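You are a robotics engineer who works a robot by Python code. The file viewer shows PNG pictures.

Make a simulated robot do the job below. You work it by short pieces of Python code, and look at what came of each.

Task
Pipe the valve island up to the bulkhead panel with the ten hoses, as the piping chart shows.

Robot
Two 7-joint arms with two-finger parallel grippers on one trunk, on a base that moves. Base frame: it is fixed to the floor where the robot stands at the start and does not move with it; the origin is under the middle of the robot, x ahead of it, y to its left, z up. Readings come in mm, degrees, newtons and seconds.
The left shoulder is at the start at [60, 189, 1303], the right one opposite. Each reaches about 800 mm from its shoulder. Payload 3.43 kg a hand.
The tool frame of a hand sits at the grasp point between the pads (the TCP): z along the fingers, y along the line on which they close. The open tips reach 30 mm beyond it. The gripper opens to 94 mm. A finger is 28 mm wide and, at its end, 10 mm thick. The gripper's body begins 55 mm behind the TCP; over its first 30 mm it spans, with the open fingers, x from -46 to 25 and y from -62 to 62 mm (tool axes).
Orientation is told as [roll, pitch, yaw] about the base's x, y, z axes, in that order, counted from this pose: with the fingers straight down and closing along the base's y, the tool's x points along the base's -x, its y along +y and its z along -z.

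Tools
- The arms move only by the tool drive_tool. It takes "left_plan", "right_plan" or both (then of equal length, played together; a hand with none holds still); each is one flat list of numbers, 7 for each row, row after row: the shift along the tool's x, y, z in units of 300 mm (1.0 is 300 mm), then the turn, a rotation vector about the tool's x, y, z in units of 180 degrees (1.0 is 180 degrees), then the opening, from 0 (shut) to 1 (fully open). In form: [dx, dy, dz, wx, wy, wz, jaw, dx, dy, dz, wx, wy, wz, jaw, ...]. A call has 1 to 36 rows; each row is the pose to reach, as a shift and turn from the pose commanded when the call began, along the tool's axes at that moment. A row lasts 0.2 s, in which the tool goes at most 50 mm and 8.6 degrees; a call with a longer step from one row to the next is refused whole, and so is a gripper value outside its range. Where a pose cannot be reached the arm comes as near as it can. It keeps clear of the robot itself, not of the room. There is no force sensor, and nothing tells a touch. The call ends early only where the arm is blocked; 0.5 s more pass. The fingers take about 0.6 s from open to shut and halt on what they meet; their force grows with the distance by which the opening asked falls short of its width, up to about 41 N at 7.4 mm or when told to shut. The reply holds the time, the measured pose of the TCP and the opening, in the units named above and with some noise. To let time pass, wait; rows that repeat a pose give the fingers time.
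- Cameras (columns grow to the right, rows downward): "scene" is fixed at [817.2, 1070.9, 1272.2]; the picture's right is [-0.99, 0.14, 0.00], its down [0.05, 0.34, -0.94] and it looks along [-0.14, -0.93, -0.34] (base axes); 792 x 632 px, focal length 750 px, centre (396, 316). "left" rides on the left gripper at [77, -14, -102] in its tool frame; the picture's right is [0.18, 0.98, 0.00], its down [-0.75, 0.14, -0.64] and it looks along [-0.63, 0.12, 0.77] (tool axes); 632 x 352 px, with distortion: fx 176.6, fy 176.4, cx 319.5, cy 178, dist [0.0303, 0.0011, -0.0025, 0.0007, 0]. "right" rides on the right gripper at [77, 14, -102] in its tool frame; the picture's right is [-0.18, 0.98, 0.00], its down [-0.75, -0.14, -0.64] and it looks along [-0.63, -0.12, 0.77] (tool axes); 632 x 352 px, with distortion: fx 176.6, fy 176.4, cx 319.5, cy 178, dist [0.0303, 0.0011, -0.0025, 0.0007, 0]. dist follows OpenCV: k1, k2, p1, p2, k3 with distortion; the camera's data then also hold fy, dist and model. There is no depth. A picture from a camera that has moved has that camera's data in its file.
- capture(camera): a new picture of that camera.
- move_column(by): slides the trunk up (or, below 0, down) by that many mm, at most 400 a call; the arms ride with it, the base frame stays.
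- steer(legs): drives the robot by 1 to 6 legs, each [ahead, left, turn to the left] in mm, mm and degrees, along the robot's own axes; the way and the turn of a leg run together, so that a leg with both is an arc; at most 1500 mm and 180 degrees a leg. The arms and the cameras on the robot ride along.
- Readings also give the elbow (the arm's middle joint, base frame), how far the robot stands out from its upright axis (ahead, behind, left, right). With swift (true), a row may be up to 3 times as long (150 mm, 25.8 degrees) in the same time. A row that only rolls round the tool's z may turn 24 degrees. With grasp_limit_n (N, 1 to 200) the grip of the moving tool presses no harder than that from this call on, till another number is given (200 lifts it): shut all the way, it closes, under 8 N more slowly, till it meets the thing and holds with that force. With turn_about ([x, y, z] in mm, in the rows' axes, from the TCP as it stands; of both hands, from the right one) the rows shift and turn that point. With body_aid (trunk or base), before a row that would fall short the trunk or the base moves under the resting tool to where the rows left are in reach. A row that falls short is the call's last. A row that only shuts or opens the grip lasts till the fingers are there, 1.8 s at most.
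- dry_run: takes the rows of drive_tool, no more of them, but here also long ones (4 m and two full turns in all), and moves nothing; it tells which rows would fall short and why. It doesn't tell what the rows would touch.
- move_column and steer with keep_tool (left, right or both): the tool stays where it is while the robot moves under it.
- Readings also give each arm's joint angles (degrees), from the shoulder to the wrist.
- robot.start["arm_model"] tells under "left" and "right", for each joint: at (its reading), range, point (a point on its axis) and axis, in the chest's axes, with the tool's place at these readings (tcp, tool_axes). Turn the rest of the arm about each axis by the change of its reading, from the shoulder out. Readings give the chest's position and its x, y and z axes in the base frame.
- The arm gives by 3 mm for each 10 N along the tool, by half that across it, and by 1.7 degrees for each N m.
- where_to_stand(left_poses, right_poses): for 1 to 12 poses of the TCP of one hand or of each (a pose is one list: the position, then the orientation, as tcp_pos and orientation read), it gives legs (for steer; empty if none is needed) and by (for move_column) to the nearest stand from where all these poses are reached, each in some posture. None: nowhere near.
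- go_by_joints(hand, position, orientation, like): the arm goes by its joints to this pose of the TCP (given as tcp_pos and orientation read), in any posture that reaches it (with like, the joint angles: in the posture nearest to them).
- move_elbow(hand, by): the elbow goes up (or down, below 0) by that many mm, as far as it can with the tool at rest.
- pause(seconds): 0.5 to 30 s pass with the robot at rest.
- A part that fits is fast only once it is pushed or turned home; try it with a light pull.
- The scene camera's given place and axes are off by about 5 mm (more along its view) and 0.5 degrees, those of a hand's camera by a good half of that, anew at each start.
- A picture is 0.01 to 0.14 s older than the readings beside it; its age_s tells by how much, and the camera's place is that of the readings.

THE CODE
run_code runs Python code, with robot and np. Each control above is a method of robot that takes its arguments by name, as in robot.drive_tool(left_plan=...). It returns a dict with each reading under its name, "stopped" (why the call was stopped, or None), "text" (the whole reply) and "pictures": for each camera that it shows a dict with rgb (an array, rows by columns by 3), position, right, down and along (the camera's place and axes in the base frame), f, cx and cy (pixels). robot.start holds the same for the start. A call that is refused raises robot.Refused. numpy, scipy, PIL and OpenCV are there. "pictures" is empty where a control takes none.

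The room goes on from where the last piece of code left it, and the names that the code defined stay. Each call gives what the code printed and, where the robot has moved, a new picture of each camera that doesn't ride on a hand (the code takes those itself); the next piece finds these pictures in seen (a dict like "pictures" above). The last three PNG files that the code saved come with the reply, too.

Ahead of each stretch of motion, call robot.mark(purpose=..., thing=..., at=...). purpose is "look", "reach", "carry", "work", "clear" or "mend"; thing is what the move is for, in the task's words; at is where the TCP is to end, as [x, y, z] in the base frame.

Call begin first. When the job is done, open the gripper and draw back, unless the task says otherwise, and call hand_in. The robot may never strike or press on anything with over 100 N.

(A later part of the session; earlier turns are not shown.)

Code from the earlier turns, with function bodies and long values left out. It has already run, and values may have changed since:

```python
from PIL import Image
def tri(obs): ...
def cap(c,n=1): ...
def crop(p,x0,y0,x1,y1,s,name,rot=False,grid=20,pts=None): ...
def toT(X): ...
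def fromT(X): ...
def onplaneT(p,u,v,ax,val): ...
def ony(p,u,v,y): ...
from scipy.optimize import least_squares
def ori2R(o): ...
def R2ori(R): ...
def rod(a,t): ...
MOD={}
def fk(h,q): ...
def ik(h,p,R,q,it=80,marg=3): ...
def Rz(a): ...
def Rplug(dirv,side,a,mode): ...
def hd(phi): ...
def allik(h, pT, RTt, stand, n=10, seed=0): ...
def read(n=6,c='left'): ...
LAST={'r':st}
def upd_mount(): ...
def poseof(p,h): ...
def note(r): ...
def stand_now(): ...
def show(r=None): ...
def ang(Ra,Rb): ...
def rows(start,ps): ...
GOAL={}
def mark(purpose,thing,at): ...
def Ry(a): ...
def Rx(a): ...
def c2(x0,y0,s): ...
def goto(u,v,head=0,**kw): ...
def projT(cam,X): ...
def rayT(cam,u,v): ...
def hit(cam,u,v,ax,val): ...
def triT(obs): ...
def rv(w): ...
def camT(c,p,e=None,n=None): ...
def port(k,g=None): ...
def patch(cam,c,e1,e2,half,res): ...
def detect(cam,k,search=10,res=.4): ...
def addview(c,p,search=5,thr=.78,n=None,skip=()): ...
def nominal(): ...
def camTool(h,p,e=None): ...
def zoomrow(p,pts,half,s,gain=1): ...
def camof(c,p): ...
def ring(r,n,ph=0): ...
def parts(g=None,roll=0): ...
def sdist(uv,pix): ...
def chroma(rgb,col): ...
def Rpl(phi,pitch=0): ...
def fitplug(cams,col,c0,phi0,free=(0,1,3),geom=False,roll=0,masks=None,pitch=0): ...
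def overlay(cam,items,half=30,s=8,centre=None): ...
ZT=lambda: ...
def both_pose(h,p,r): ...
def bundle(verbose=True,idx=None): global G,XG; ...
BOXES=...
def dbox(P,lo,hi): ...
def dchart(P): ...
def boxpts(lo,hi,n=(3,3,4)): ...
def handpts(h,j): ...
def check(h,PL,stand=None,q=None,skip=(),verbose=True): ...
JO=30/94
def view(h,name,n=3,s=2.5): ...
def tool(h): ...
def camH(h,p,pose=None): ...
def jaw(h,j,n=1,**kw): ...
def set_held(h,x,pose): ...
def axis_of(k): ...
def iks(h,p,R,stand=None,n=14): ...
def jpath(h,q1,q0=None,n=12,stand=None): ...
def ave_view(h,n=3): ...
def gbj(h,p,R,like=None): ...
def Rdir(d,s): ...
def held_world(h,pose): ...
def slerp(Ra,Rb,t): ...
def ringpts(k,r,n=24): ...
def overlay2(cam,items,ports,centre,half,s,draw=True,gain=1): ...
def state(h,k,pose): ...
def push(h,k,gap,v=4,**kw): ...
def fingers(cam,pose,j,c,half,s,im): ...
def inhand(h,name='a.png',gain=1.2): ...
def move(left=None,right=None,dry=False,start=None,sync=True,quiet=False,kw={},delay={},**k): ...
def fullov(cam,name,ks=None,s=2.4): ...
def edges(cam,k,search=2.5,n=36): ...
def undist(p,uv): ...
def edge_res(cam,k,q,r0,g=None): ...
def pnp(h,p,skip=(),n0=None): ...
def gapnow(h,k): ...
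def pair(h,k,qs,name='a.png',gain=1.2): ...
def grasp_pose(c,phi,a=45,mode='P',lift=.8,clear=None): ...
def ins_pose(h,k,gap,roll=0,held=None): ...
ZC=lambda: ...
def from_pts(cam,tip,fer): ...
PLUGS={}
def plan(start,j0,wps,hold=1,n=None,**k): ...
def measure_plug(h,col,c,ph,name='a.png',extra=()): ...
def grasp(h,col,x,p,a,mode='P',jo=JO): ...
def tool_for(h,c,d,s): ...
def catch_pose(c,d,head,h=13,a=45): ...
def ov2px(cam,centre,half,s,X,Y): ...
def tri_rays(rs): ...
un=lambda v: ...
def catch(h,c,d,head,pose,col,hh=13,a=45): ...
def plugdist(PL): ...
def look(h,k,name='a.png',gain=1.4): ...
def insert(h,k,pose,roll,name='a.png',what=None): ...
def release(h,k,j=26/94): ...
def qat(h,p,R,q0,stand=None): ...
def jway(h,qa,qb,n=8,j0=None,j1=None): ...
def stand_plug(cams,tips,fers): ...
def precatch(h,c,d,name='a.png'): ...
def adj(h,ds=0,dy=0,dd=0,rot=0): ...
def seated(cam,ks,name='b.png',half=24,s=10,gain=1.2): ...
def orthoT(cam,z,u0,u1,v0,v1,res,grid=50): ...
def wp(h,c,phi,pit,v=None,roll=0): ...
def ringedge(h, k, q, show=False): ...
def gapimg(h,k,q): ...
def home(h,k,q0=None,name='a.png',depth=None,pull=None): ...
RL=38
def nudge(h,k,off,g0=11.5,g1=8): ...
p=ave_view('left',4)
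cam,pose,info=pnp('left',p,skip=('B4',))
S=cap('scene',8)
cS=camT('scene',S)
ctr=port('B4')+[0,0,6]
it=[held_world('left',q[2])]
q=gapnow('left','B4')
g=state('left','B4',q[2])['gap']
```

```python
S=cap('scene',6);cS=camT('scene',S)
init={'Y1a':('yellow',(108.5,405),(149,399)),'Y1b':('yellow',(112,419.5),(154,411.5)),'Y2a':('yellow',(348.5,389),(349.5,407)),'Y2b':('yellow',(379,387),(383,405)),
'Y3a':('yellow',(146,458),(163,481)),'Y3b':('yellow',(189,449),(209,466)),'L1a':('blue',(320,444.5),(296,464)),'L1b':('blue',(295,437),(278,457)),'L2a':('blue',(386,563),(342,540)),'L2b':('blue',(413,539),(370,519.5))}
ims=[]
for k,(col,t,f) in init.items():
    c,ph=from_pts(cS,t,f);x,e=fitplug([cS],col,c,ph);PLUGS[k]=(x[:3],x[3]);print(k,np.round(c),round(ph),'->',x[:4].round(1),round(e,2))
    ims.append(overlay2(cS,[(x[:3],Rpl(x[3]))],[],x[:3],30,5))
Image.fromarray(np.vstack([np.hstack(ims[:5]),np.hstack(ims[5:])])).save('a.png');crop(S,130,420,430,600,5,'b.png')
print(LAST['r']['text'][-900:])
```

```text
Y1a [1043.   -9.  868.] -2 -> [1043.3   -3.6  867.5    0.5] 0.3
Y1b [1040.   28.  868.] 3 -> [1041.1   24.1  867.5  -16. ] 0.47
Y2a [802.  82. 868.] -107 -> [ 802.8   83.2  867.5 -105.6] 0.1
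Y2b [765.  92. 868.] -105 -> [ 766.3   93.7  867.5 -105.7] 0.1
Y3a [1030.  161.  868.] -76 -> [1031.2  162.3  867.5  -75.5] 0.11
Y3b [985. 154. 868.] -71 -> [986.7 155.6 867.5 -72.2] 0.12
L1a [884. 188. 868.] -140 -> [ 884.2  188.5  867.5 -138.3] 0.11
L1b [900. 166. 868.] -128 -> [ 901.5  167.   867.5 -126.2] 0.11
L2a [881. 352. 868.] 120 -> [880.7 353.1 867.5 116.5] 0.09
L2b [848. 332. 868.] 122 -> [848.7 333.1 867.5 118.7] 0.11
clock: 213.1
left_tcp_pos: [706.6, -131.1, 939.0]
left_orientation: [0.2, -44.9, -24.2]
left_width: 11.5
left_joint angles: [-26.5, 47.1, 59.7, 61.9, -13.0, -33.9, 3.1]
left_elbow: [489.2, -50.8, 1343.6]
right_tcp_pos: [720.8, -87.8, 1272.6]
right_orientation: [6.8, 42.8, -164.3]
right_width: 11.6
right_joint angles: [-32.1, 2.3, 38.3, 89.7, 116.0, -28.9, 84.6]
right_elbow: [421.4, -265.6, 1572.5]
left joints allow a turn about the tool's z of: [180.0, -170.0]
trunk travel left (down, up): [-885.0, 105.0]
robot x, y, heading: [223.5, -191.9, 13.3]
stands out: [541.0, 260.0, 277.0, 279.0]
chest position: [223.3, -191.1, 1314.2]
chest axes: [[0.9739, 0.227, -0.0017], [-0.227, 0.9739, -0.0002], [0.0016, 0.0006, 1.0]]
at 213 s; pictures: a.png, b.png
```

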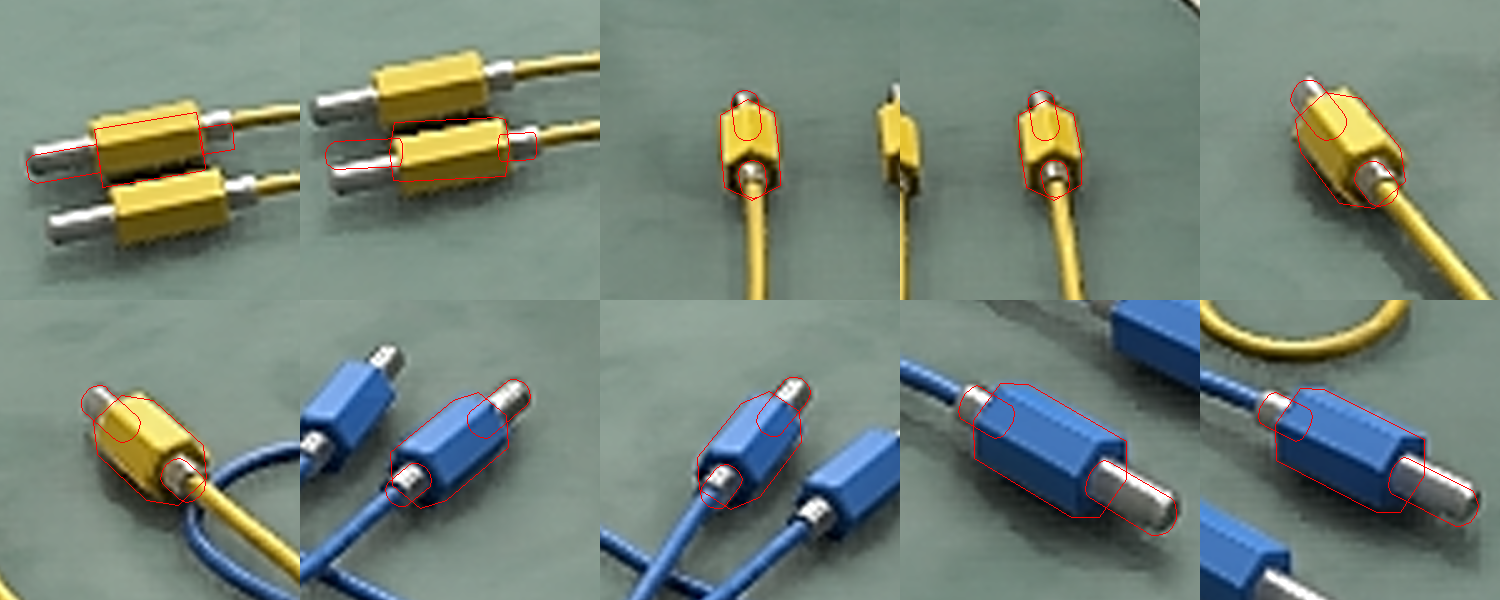

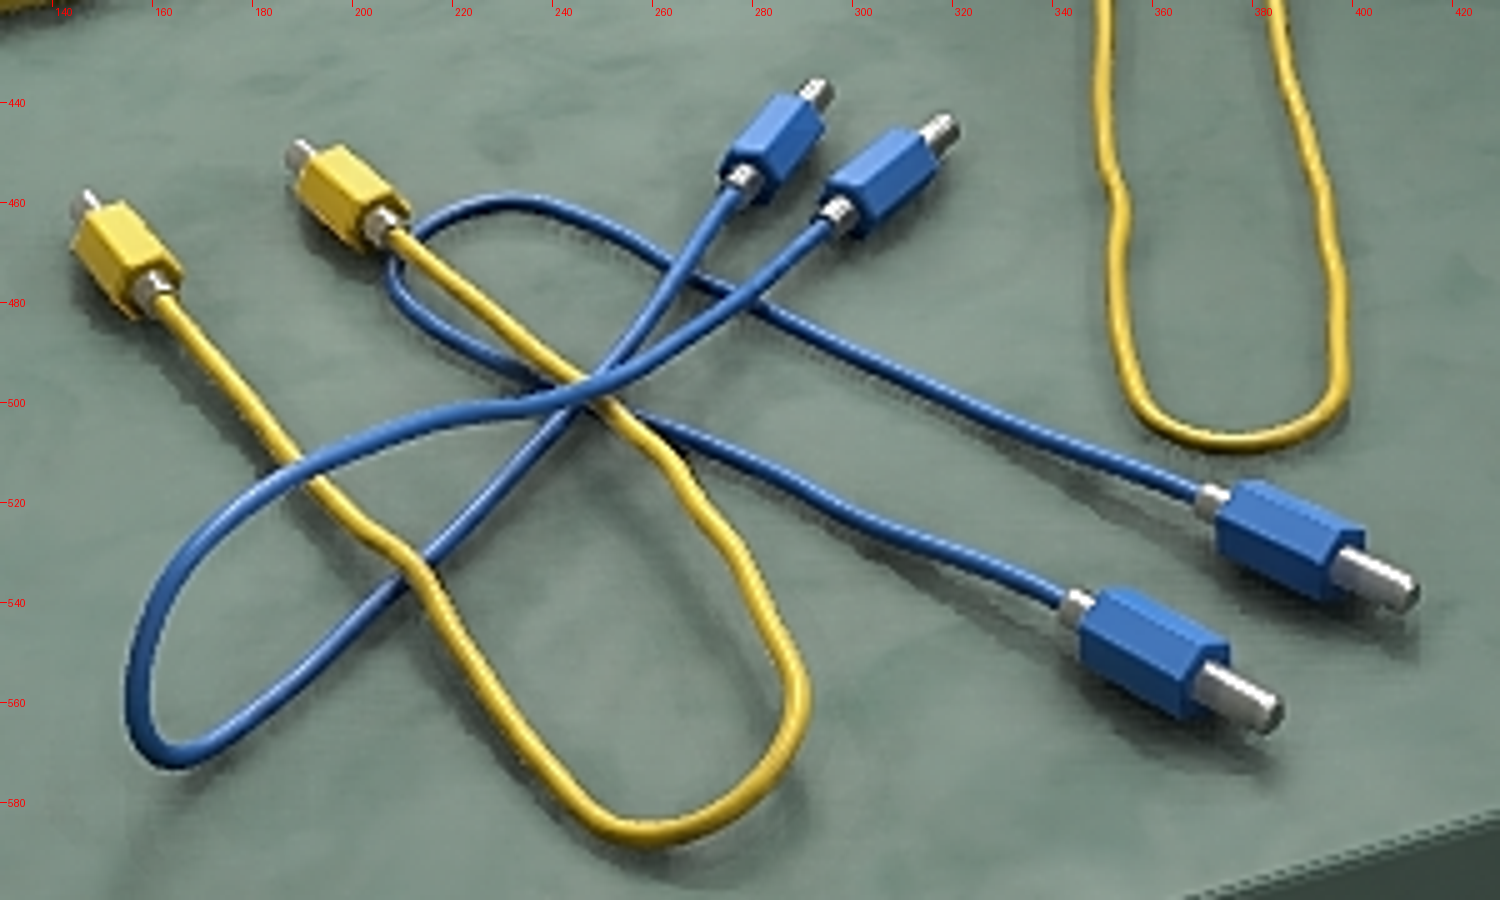

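```python
PLUGS['Y1a']=(np.array([1043,-9,ZC()]),-1.);PLUGS['Y1b']=(np.array([1040,28,ZC()]),2.)
def clear_q(h,q,p,R,stand,j=JO):
    Rb=Rz(stand[2]);o=np.array([stand[0],stand[1],stand[3]]);S_={k:(p+v@R.T,r) for k,(v,r) in handpts(h,j).items()}
    J=fk(h,q)[2]@Rb.T+o;S_['arm']=(np.concatenate([np.linspace(J[a],J[b],6) for a,b in((1,2),(2,3),(3,4),(4,5))]),52);m=(1e9,'')
    for k,(P,r) in S_.items():
        for b in list(BOXES)+['chart']:
            if k=='fing' and b in('table','panel','block'): continue
            d=(dchart(P) if b=='chart' else dbox(P,*BOXES[b])).min()-r
            if d<m[0]: m=(round(d),k+'/'+b)
    return m
def sols(h,p,R,st,n=8):
    return [(np.round(q).astype(int).tolist(),clear_q(h,q,p,R,st)) for q in allik(h,np.array(p,float),R,st,n)]
import time;t0=time.time()
for h,sts in (('left',[(260,-100,0,1305),(330,-50,0,1305),(390,0,0,1305),(400,60,0,1260)]),('right',[(330,50,0,1305),(390,70,0,1305),(350,50,30,1305),(380,40,30,1305)])):
  for st in sts:
    print(h,st)
    for k in ('Y1a','Y1b','Y2a','Y3b','L1a','L2b'):
        pg,Rg=grasp_pose(*PLUGS[k],55,'P');print('   ',k,sols(h,pg,Rg,st,6)[:2])
print(time.time()-t0)
```

```text
left (260, -100, 0, 1305)
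    Y1a []
    Y1b []
    Y2a [([14, 103, 7, 15, -149, -76, -132], (-20, 'arm/chart'))]
    Y3b []
    L1a []
    L2b []
left (330, -50, 0, 1305)
    Y1a [([-16, 111, -16, 32, 155, -20, 36], (8, 'arm/chart')), ([-16, 106, -4, 24, -24, 21, -145], (7, 'arm/chart'))]
    Y1b [([-13, 105, -13, 43, -37, 14, -132], (21, 'arm/chart')), ([-13, 106, -15, 44, 143, -14, 48], (21, 'arm/chart'))]
    Y2a [([10, 79, 14, 62, 43, 50, 29], (55, 'body/table')), ([10, 71, 37, 42, -140, -54, -146], (55, 'body/table'))]
    Y3b []
    L1a []
    L2b [([8, 100, 1, 31, 144, -67, 131], (24, 'arm/chart'))]
left (390, 0, 0, 1305)
    Y1a [([-23, 82, 42, 7, 142, -21, 54], (35, 'arm/postL')), ([-23, 96, -9, 60, 93, -12, 105], (35, 'arm/postL'))]
    Y1b [([-20, 86, 7, 56, -99, 12, -62], (55, 'body/table')), ([-20, 84, 11, 53, 83, -12, 115], (55, 'body/table'))]
    Y2a [([4, 69, 25, 75, 57, 40, 17], (55, 'body/table')), ([4, 57, 52, 52, -129, -44, -154], (55, 'body/table'))]
    Y3b [([11, 91, 5, 47, 52, 46, 57], (55, 'body/table')), ([11, 87, 15, 38, -130, -48, -121], (55, 'body/table'))]
    L1a []
    L2b [([3, 81, 13, 60, -41, 52, -31], (55, 'body/table')), ([3, 76, 25, 50, 140, -54, 147], (55, 'body/table'))]
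left (400, 60, 0, 1260)
    Y1a [([-30, 76, 42, 9, 142, -27, 59], (32, 'arm/chart'))]
    Y1b [([-27, 82, 3, 61, -81, 16, -75], (50, 'arm/chart')), ([-27, 80, 7, 59, 100, -16, 104], (53, 'arm/chart'))]
    Y2a [([-5, 59, 27, 83, 65, 38, 18], (55, 'body/table')), ([-5, 50, 47, 67, -120, -41, -155], (55, 'body/table'))]
    Y3b [([4, 76, 11, 61, 60, 40, 53], (55, 'body/table')), ([4, 73, 20, 53, -122, -41, -124], (55, 'body/table'))]
    L1a []
    L2b [([-4, 72, 12, 71, -38, 52, -26], (55, 'body/table')), ([-4, 65, 28, 60, 144, -54, 152], (55, 'body/table'))]
right (330, 50, 0, 1305)
    Y1a [([-14, 109, -15, 36, -30, 18, -139], (5, 'arm/postL')), ([-14, 109, -16, 37, 150, -18, 41], (5, 'arm/postL'))]
    Y1b [([-18, 113, -14, 26, 157, -23, 34], (-7, 'arm/chart')), ([-18, 112, -12, 25, -23, 23, -146], (-6, 'arm/chart'))]
    Y2a []
    Y3b []
    L1a []
    L2b []
right (390, 70, 0, 1305)
    Y1a [([-14, 80, 17, 54, -120, 10, -47], (20, 'arm/postL')), ([-14, 73, 56, 5, -36, 14, -133], (7, 'arm/postL'))]
    Y1b [([-17, 74, 50, 11, 139, -13, 53], (34, 'arm/postL')), ([-17, 75, 52, 7, -37, 15, -131], (33, 'arm/postL'))]
    Y2a [([-41, 88, 23, 23, 161, -77, 156], (34, 'arm/chart'))]
    Y3b []
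    L1a []
    L2b []
right (350, 50, 30, 1305)
    Y1a [([19, 63, 45, 49, -149, 13, -20], (27, 'arm/postL')), ([19, 59, 77, 5, -55, 8, -115], (14, 'arm/postL'))]
    Y1b [([15, 64, 42, 50, -147, 13, -22], (50, 'arm/postL')), ([15, 61, 53, 39, 44, -10, 147], (47, 'arm/postL'))]
    Y2a [([-11, 72, 33, 47, 159, -61, 162], (55, 'body/table'))]
    Y3b []
    L1a []
    L2b [([-5, 93, 3, 44, 50, 48, 60], (55, 'body/table')), ([-5, 91, 9, 38, -131, -49, -119], (55, 'body/table'))]
right (380, 40, 30, 1305)
    Y1a [([17, 58, 51, 53, -153, 18, -14], (31, 'arm/postL')), ([17, 53, 67, 35, 40, -12, 152], (24, 'arm/postL'))]
    Y1b [([13, 60, 48, 54, -150, 18, -16], (53, 'arm/postL')), ([13, 54, 64, 37, 43, -13, 150], (48, 'arm/postL'))]
    Y2a [([-15, 85, -1, 78, -21, 52, -12], (55, 'body/table')), ([-15, 67, 42, 44, 161, -60, 165], (55, 'body/table'))]
    Y3b []
    L1a []
    L2b [([-8, 88, 7, 50, 56, 43, 55], (55, 'body/table')), ([-8, 86, 13, 46, -125, -44, -124], (55, 'body/table'))]
11.087848424911499
at 213 s; pictures: none, as the robot has not moved
```

```python
P,R=GOAL['left'];mark('clear','yellow hose plug in NEST port B',P-60*R[:,2]);release('left','B4')
P,R=GOAL['left'];q0=np.array(LAST['r']['left_joint angles'])
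pg,Rg=grasp_pose(*PLUGS['Y2a'],50,'P');stP=(380,-10,0,1305);print(sols('left',pg,Rg,stP))
p2=np.array([575,-200,1015.]);R2=R;q2=qat('left',p2,R2,q0)
p3=np.array([575,10,1215.]);q3=qat('left',p3,Rg,[0,30,30,110,50,40,17]);print(q2.round(),q3.round())
wl=[(P-45*R[:,2],R,None,30),(p2,R2,JO)]+[(a,b,JO) for a,b,_ in jway('left',q2,q3,8)[1:]]
print(np.array([w[0] for w in wl]).round())
RR=-18;Ph,Rh=ins_pose('right','P7',28,RR)
wr=[(Ph+[-25,8,90],Rh,0),(Ph+[-8,0,15],Rh,0,30),(Ph,Rh,0,12)]
PL=move(left=wl,right=wr,dry=True,hold=2,delay={'right':8});qs=check('left',PL['left']);print(qs[::3].round());check('right',PL['right'])
```

```text
left released 25.4 None
[([7, 74, 21, 71, 54, 47, 18], (48, 'body/table')), ([7, 62, 53, 42, -132, -53, -153], (48, 'body/table'))]
[-15.  17.  74.  90. -22. -45.  -0.] [ 24.  40. -23. 129.  35.  52.  27.]
[[ 632. -270.  969.]
 [ 575. -200. 1015.]
 [ 608. -148. 1023.]
 [ 624.  -97. 1035.]
 [ 624.  -53. 1052.]
 [ 614.  -21. 1072.]
 [ 599.   -2. 1095.]
 [ 584.    5. 1123.]
 [ 572.    3. 1156.]
 [ 565.   -3. 1194.]]
25 rows: every row is in reach
left ik worst 0.3 end q [ 24  18  21 105  34  54  28] near: [(('fing', 'chart'), -34, 11), (('fing', 'block'), 5, 0), (('body', 'chart'), 7, 9)]
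[[-26.  46.  60.  63. -14. -35.   3.]
 [-19.  24.  70.  84. -19. -43.   1.]
 [-10.  16.  66.  92. -16. -31.   5.]
 [ -3.  15.  59.  92.  -8. -12.  11.]
 [  3.  16.  48.  95.   2.   5.  15.]
 [ 10.  15.  43.  95.  11.  23.  20.]
 [ 17.  13.  38.  95.  22.  40.  26.]
 [ 24.  14.  28. 100.  33.  54.  29.]
 [ 24.  18.  21. 105.  34.  54.  28.]]
right ik worst 0.3 end q [-36  58  37  48 104 -36  93] near: []
at 214 s; pictures: scene
```

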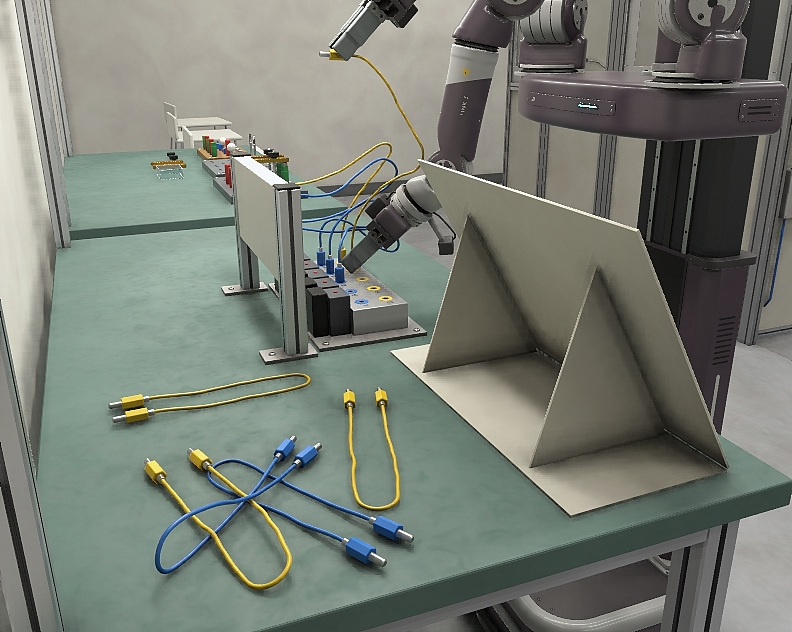

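```python
def wway(h,qa,qb,pts,n=10,j=None,stand=None):
    """TCP along the polyline pts, the joints as near as may be to the straight joint path from qa to qb"""
    stand=stand or stand_now();Rb=Rz(stand[2]);o=np.array([stand[0],stand[1],stand[3]]);pts=np.array(pts,float)
    s=np.r_[0,np.cumsum(np.linalg.norm(np.diff(pts,axis=0),axis=1))];s/=s[-1];out=[];m=MOD[h]
    for t in np.linspace(0,1,n+1)[1:]:
        X=np.array([np.interp(t,s,pts[:,k]) for k in range(3)]);ql=qa+(np.array(qb)-qa)*t
        f=lambda y:np.r_[Rb@fk(h,np.r_[y,ql[4:]])[0]+o-X,(y-ql[:4])*[.02,.02,.06,.02]]
        y=least_squares(f,np.clip(ql[:4],m['lo'][:4]+3,m['hi'][:4]-3),bounds=(m['lo'][:4]+2,m['hi'][:4]-2)).x;x,R,_,_=fk(h,np.r_[y,ql[4:]]);out.append((Rb@x+o,Rb@R,j))
    return out
Rg3=Rplug(Rpl(-100,8)[:,0],Rpl(-100,8)[:,2],50,'P');p3=np.array([585,0,1215.]);q3=qat('left',p3,Rg3,[20,15,25,105,40,45,20]);print(q3.round())
wl=[(P-45*R[:,2],R,None,30),(p2,R2,JO)]+wway('left',q2,q3,[p2,(570,-150,1120),(575,-75,1195),p3],9,JO)
PL=move(left=wl,right=wr,dry=True,hold=2,delay={'right':8});qs=check('left',PL['left']);print(qs[::3].round());check('right',PL['right']);print(np.array([w[0] for w in PL['left']])[::2].round())
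```

```text
[ 25.  42. -23. 130.  44.  52.  25.]
26 rows: right hand would fall short: row 15, 16, 17 (row 15: the arm would meet the other arm; short by 24.0 mm and 2.0 degrees; the last pose is in reach with the trunk moved by -100.0 mm; with body_aid the robot looks for a place from which the rows are in reach)
left ik worst 0.3 end q [ 26  14  23 105  43  54  28] near: [(('fing', 'block'), 5, 0)]
[[-26.  46.  60.  63. -14. -35.   3.]
 [-20.  25.  70.  83. -19. -43.   1.]
 [-18.   6.  65. 101. -12. -27.   6.]
 [-16.  -2.  54. 107.   2.  -3.  11.]
 [-10.  -3.  45. 108.   9.  14.  19.]
 [ -0.  -3.  40. 105.  19.  28.  23.]
 [ 11.   1.  37. 102.  29.  41.  26.]
 [ 23.   6.  35.  97.  39.  53.  29.]
 [ 26.  14.  23. 105.  43.  54.  28.]]
right ik worst 0.3 end q [-36  58  37  48 104 -36  93] near: []
[[ 654. -287.  942.]
 [ 621. -256.  977.]
 [ 579. -203. 1018.]
 [ 573. -178. 1060.]
 [ 571. -159. 1100.]
 [ 571. -138. 1130.]
 [ 572. -116. 1154.]
 [ 574.  -95. 1175.]
 [ 576.  -73. 1192.]
 [ 578.  -49. 1202.]
 [ 582.  -24. 1209.]
 [ 585.   -3. 1214.]
 [ 585.   -0. 1215.]]
at 214 s; pictures: scene
```

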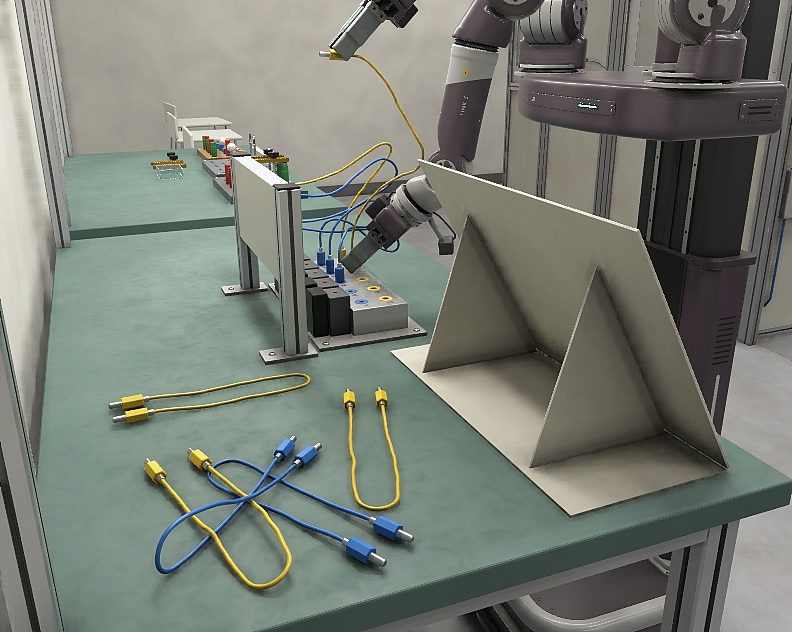

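```python
kw_=dict(hold=2,delay={'right':15},sync=False)
PL=move(left=wl,right=wr,dry=True,**kw_)
if PL['ok']:
    mark('carry','yellow hose to panel port 7',Ph);move(left=wl,right=wr,**kw_)
    p=ave_view('right');cam,pose,info=pnp('right',p);print(info,state('right','P7',pose))
    it=[held_world('right',pose)]
    Image.fromarray(np.hstack([overlay2(cam,it,['P7'],it[0][0]+[20,0,0],44,8,d,1.2) for d in (True,False)])).save('a.png');fullov(cam,'b.png')
```

```text
28 rows: every row is in reach
left t 221.0 rows 28 err [ 1.23 -0.1   0.14] ang 0.17 w 29.8 q [26  7 35 96 41 56 31]
right t 221.0 rows 28 err [ 0.55 -0.35 -0.33] ang 0.39 w 11.6 q [-36  59  32  53 101 -36  96]
({'P1': 36, 'P2': 36, 'P4': 36, 'P6': 36, 'P7': 36, 'P8': 34}, 0.1, array([-0.75, -0.31, -1.48,  0.03, -0.02, -0.01,  0.  , -0.09])) {'gap': 28.13, 'tipoff': array([ 0.01, -0.89, -1.66]), 'tilt': 0.3}
at 221 s; pictures: scene, a.png, b.png
```

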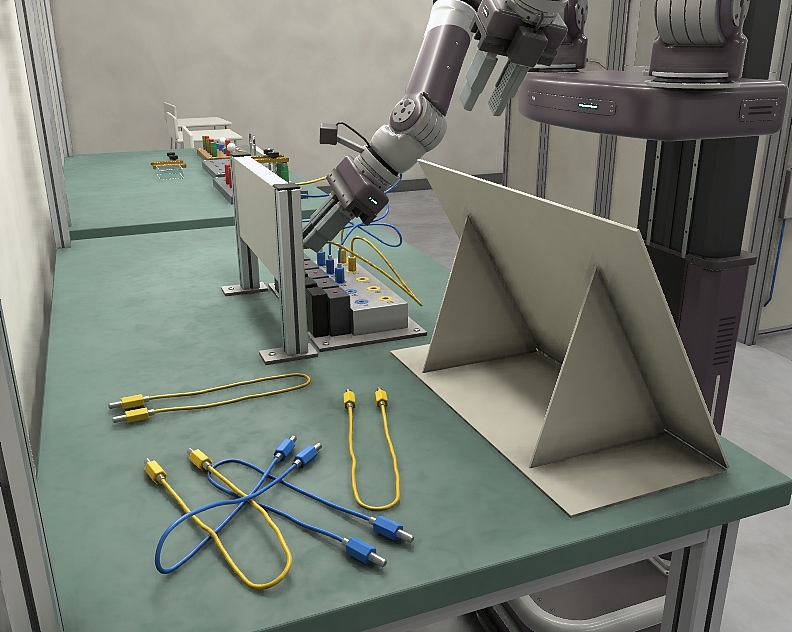

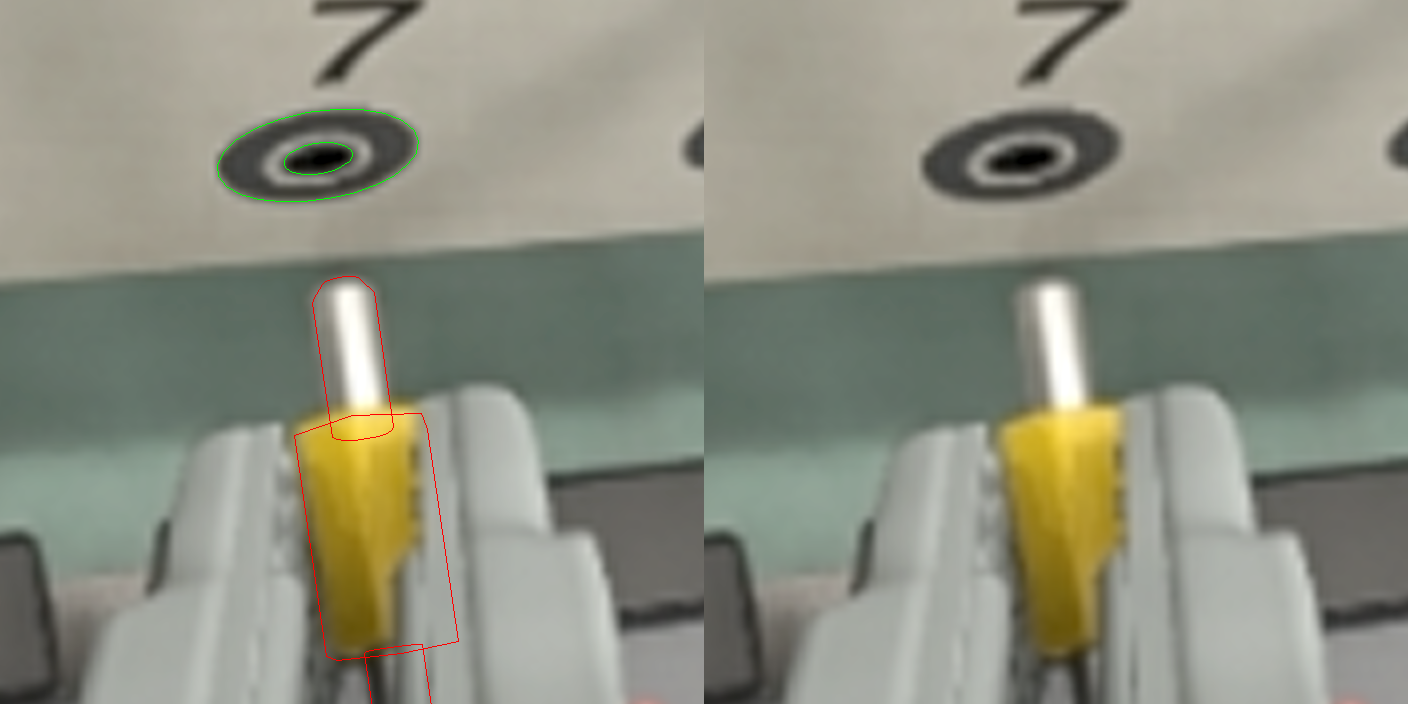

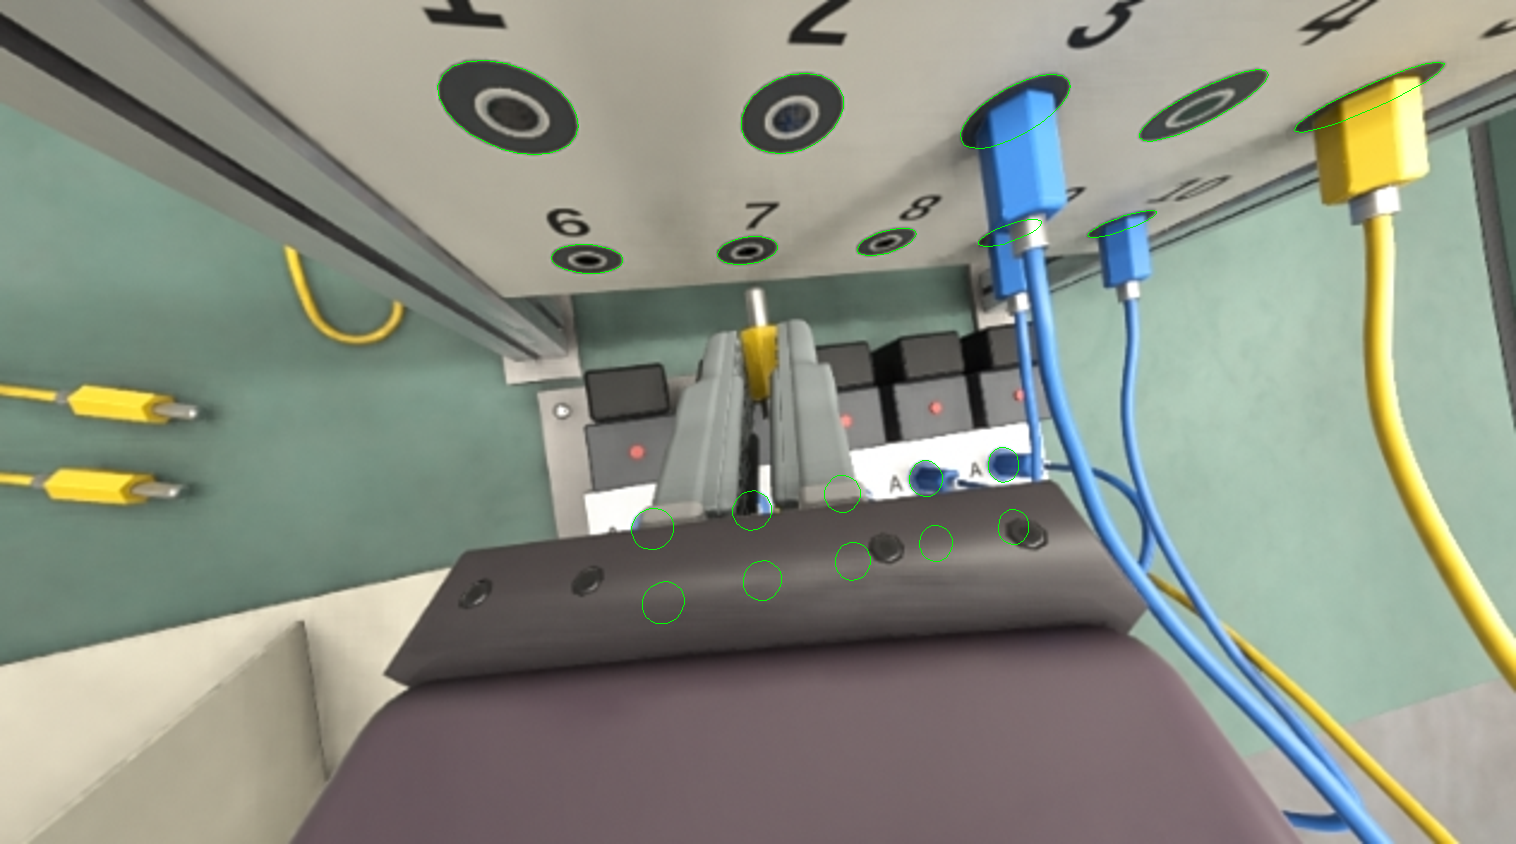

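```python
def insert(h,k,pose,roll,name='a.png',what=None,g0=18):
    mark('work',what or f'hose plug into port {k}',ins_pose(h,k,0,roll)[0]);ax=axis_of(k)
    r=move(**{h:[(*ins_pose(h,k,g0+2,roll),0,5),(*ins_pose(h,k,g0,roll),0,3)]},start={h:pose},smooth=.8,hold=1,quiet=True)
    q=gapnow(h,k);s=state(h,k,q[2]);P,R=GOAL[h];off=s['tipoff']*(.8 if np.linalg.norm(s['tipoff'])>.25 else 0)
    Pn=P-off;r=move(**{h:[(Pn+ax*.8,R,0,1.5),(Pn+ax*(g0-8.5),R,0,4)]},start={h:(P,R)},smooth=.6,hold=1,quiet=True)
    q0=gapnow(h,k);s=state(h,k,q0[2])
    if s['gap']>12.0 or r['stopped']: print('NOT ENTERED');pair(h,k,(q0,),name);return False
    return home(h,k,q0,name)
ok=insert('right','P7',pose,RR,what='yellow hose plug into panel port 7');print(ok)
```

```text
cmd gap 18.0 {'gap': 17.69, 'tipoff': array([ 0.01, -0.73,  0.64]), 'tilt': 0.27} rings 5 0.13 reading 17.09
   cmd gap 8.5 {'gap': 9.76, 'tipoff': array([-0.  ,  0.12,  0.65]), 'tilt': 0.14} rings 5 0.14 reading 8.46
   cmd gap -6.85 {'gap': 0.87, 'tipoff': array([-0.  ,  0.08,  0.52]), 'tilt': 0.56} rings 5 0.15 reading -0.07
   cmd gap 2.53 {'gap': 0.94, 'tipoff': array([-0.  ,  0.09,  0.62]), 'tilt': 0.19} rings 5 0.14 reading 0.1
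pulled: moved 0.07 t 226.0 ring edge 
True
at 226 s; pictures: scene, a.png
```

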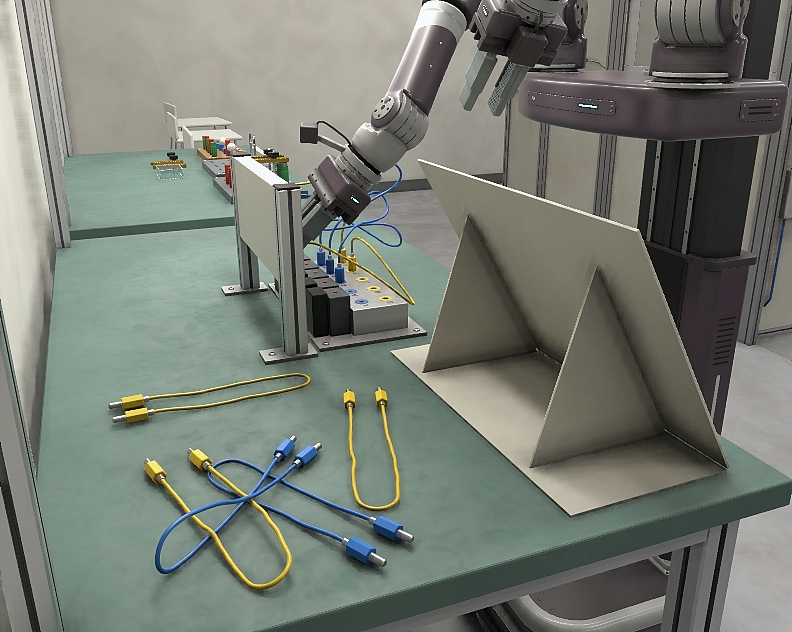

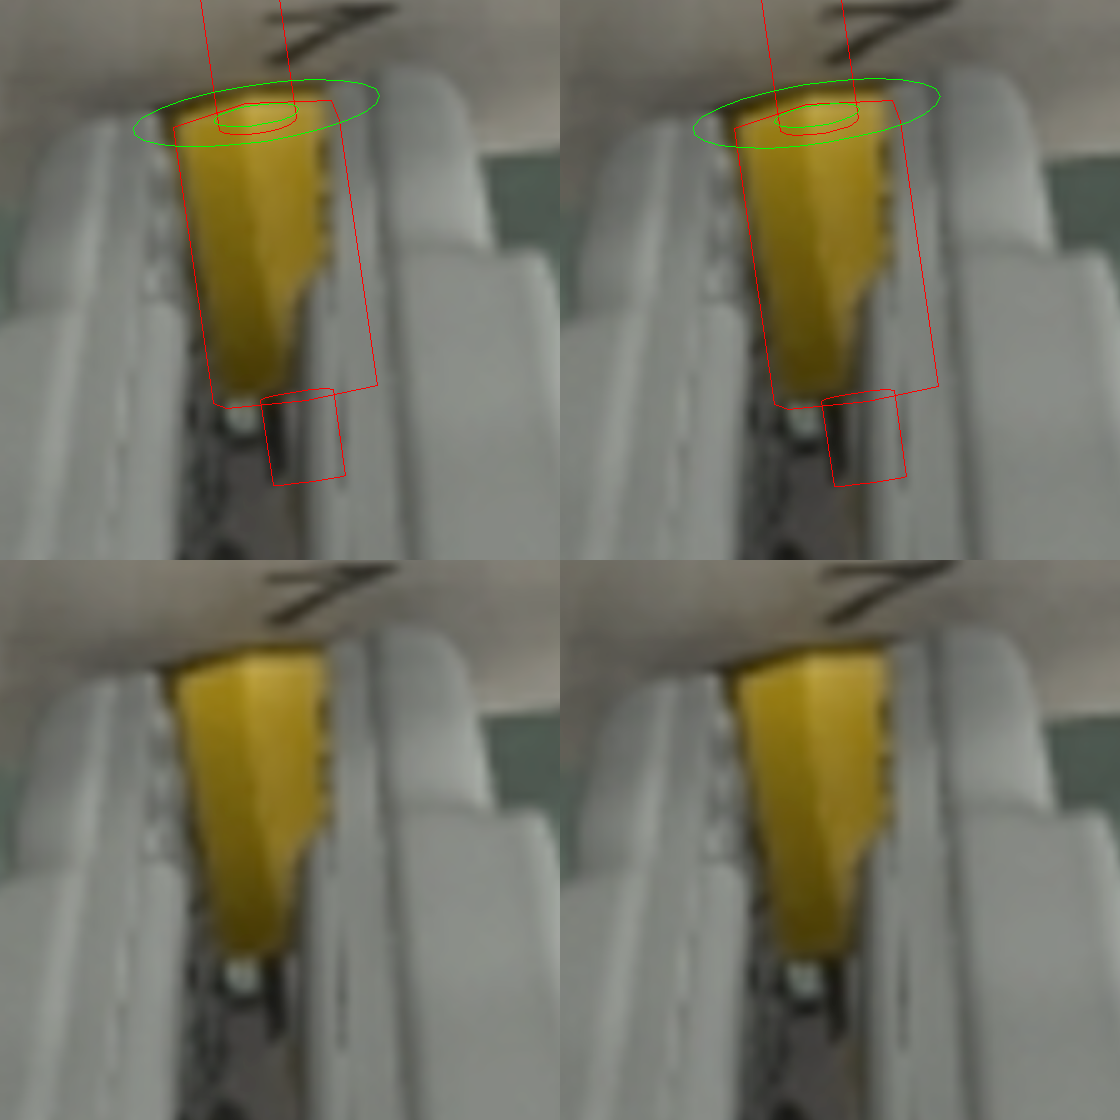

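```python
P,R=GOAL['right'];mark('clear','yellow hose plug in panel port 7',P-60*R[:,2]);release('right','P7')
p=ave_view('right');cam,pose,info=pnp('right',p);seated(cam,['P7','P9','P10'],'a.png',half=30,s=8)
def qpos(h,X,qw,q0,stand=None):
    stand=stand or stand_now();Rb=Rz(stand[2]);o=np.array([stand[0],stand[1],stand[3]]);m=MOD[h];q0=np.array(q0,float)
    y=least_squares(lambda y:np.r_[Rb@fk(h,np.r_[y,qw])[0]+o-X,(y-q0[:4])*[.02,.02,.1,.02]],q0[:4],bounds=(m['lo'][:4]+2,m['hi'][:4]-2)).x;q=np.r_[y,qw];return q,Rb@fk(h,q)[1]
P,R=GOAL['right'];q0=np.array(LAST['r']['right_joint angles']);p1=P-60*R[:,2];q1=qat('right',p1,R,q0)
pk=np.array([620,-400,1250.]);qk,Rk_=qpos('right',pk,[0,-15,0],[-5,10,20,115]);print(qk.round(),Rk_.round(2))
wr=[(p1,R,None,30)]+wway('right',q1,qk,[p1,(700,-195,1150),(660,-280,1235),pk],10,45/94)
PL=move(right=wr,dry=True);qs=check('right',PL['right']);print(qs[::3].round())
```

```text
right released 25.1 None
[ -4.  -1.  20. 131.   0. -15.   0.] [[-0.71 -0.07  0.7 ]
 [-0.05  1.    0.05]
 [-0.7   0.   -0.71]]
27 rows: every row is in reach
right ik worst 0.1 end q [ -4 -13  38 121   0 -10   0] near: [(('fing', 'panel'), 5, 0)]
[[-35.  64.  26.  50. 107. -36.  88.]
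 [-38.  49.  32.  62. 103. -36.  88.]
 [-38.  38.  35.  72.  92. -34.  76.]
 [-38.  28.  37.  83.  80. -31.  63.]
 [-34.  17.  38.  94.  67. -27.  50.]
 [-29.   7.  38. 103.  53. -23.  36.]
 [-22.  -1.  38. 111.  38. -19.  22.]
 [-14.  -8.  38. 117.  21. -15.   9.]
 [ -5. -12.  38. 120.   2. -11.   0.]]
at 227 s; pictures: scene, a.png
```

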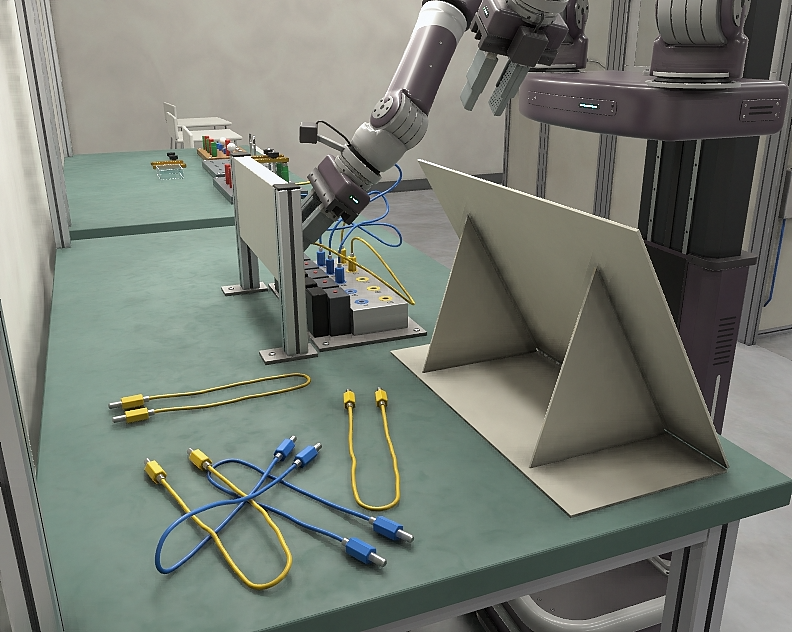

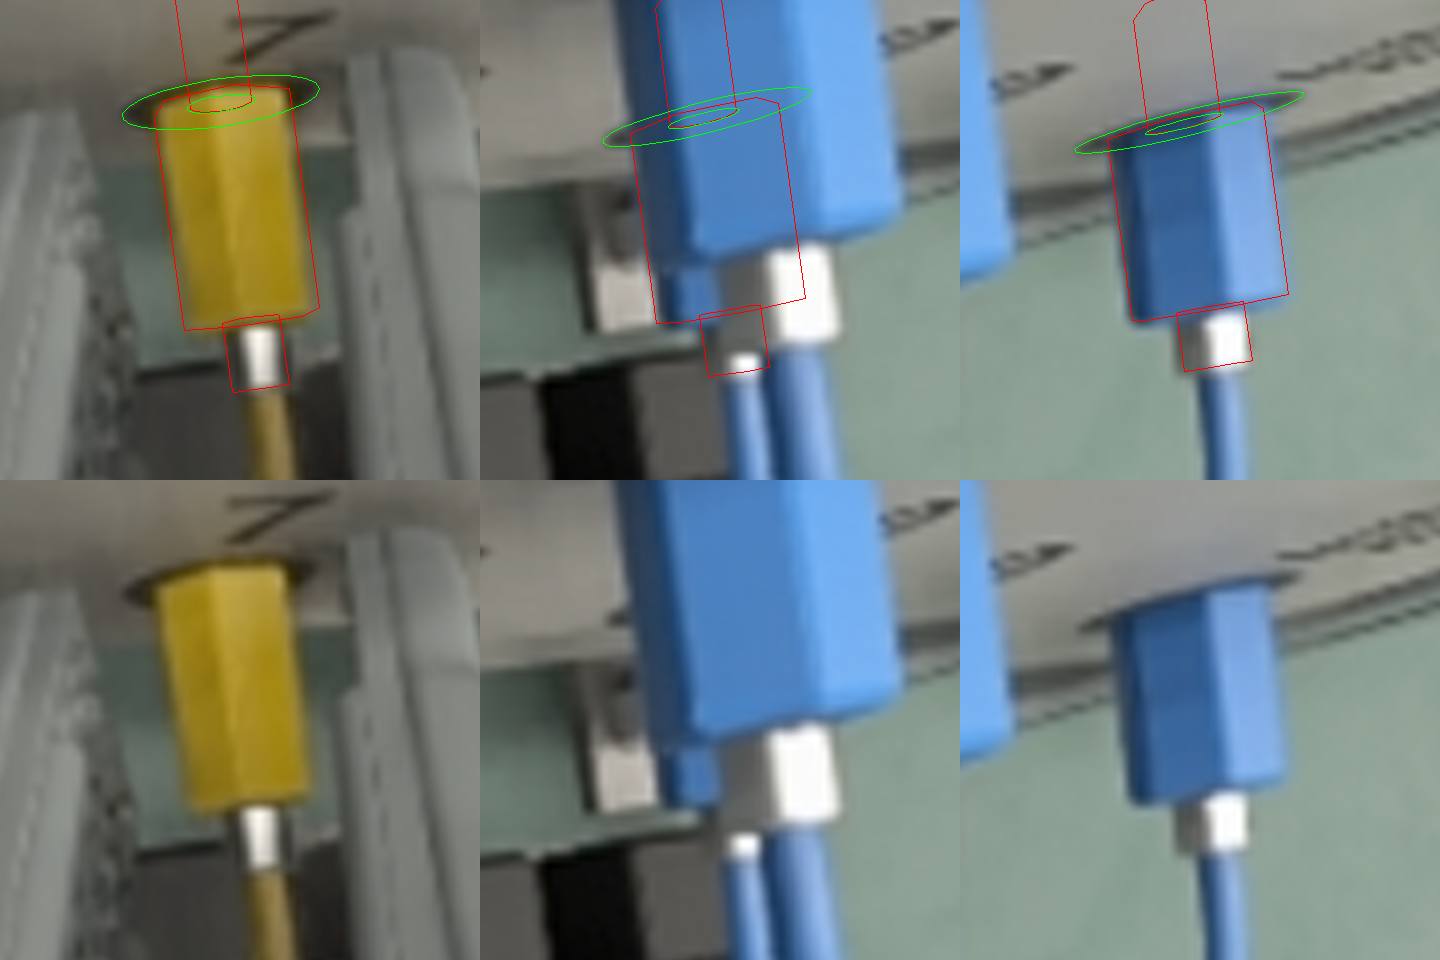

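```python
if PL['ok']:
    mark('clear','yellow hose plug in panel port 7',pk);move(right=wr)
    S=cap('scene',4);cS=camT('scene',S);crop(S,290,130,450,350,6,'a.png')
    Lp=ave_view('left');Image.fromarray(np.rot90(Lp['rgb'],0)).resize((1580,880),Image.BICUBIC).save('b.png')
```

```text
right t 232.7 rows 27 err [ 1.99 -1.35 -0.57] ang 0.28 w 44.9 q [ -4 -11  37 121  -2 -11   1]
at 233 s; pictures: scene, a.png, b.png
```

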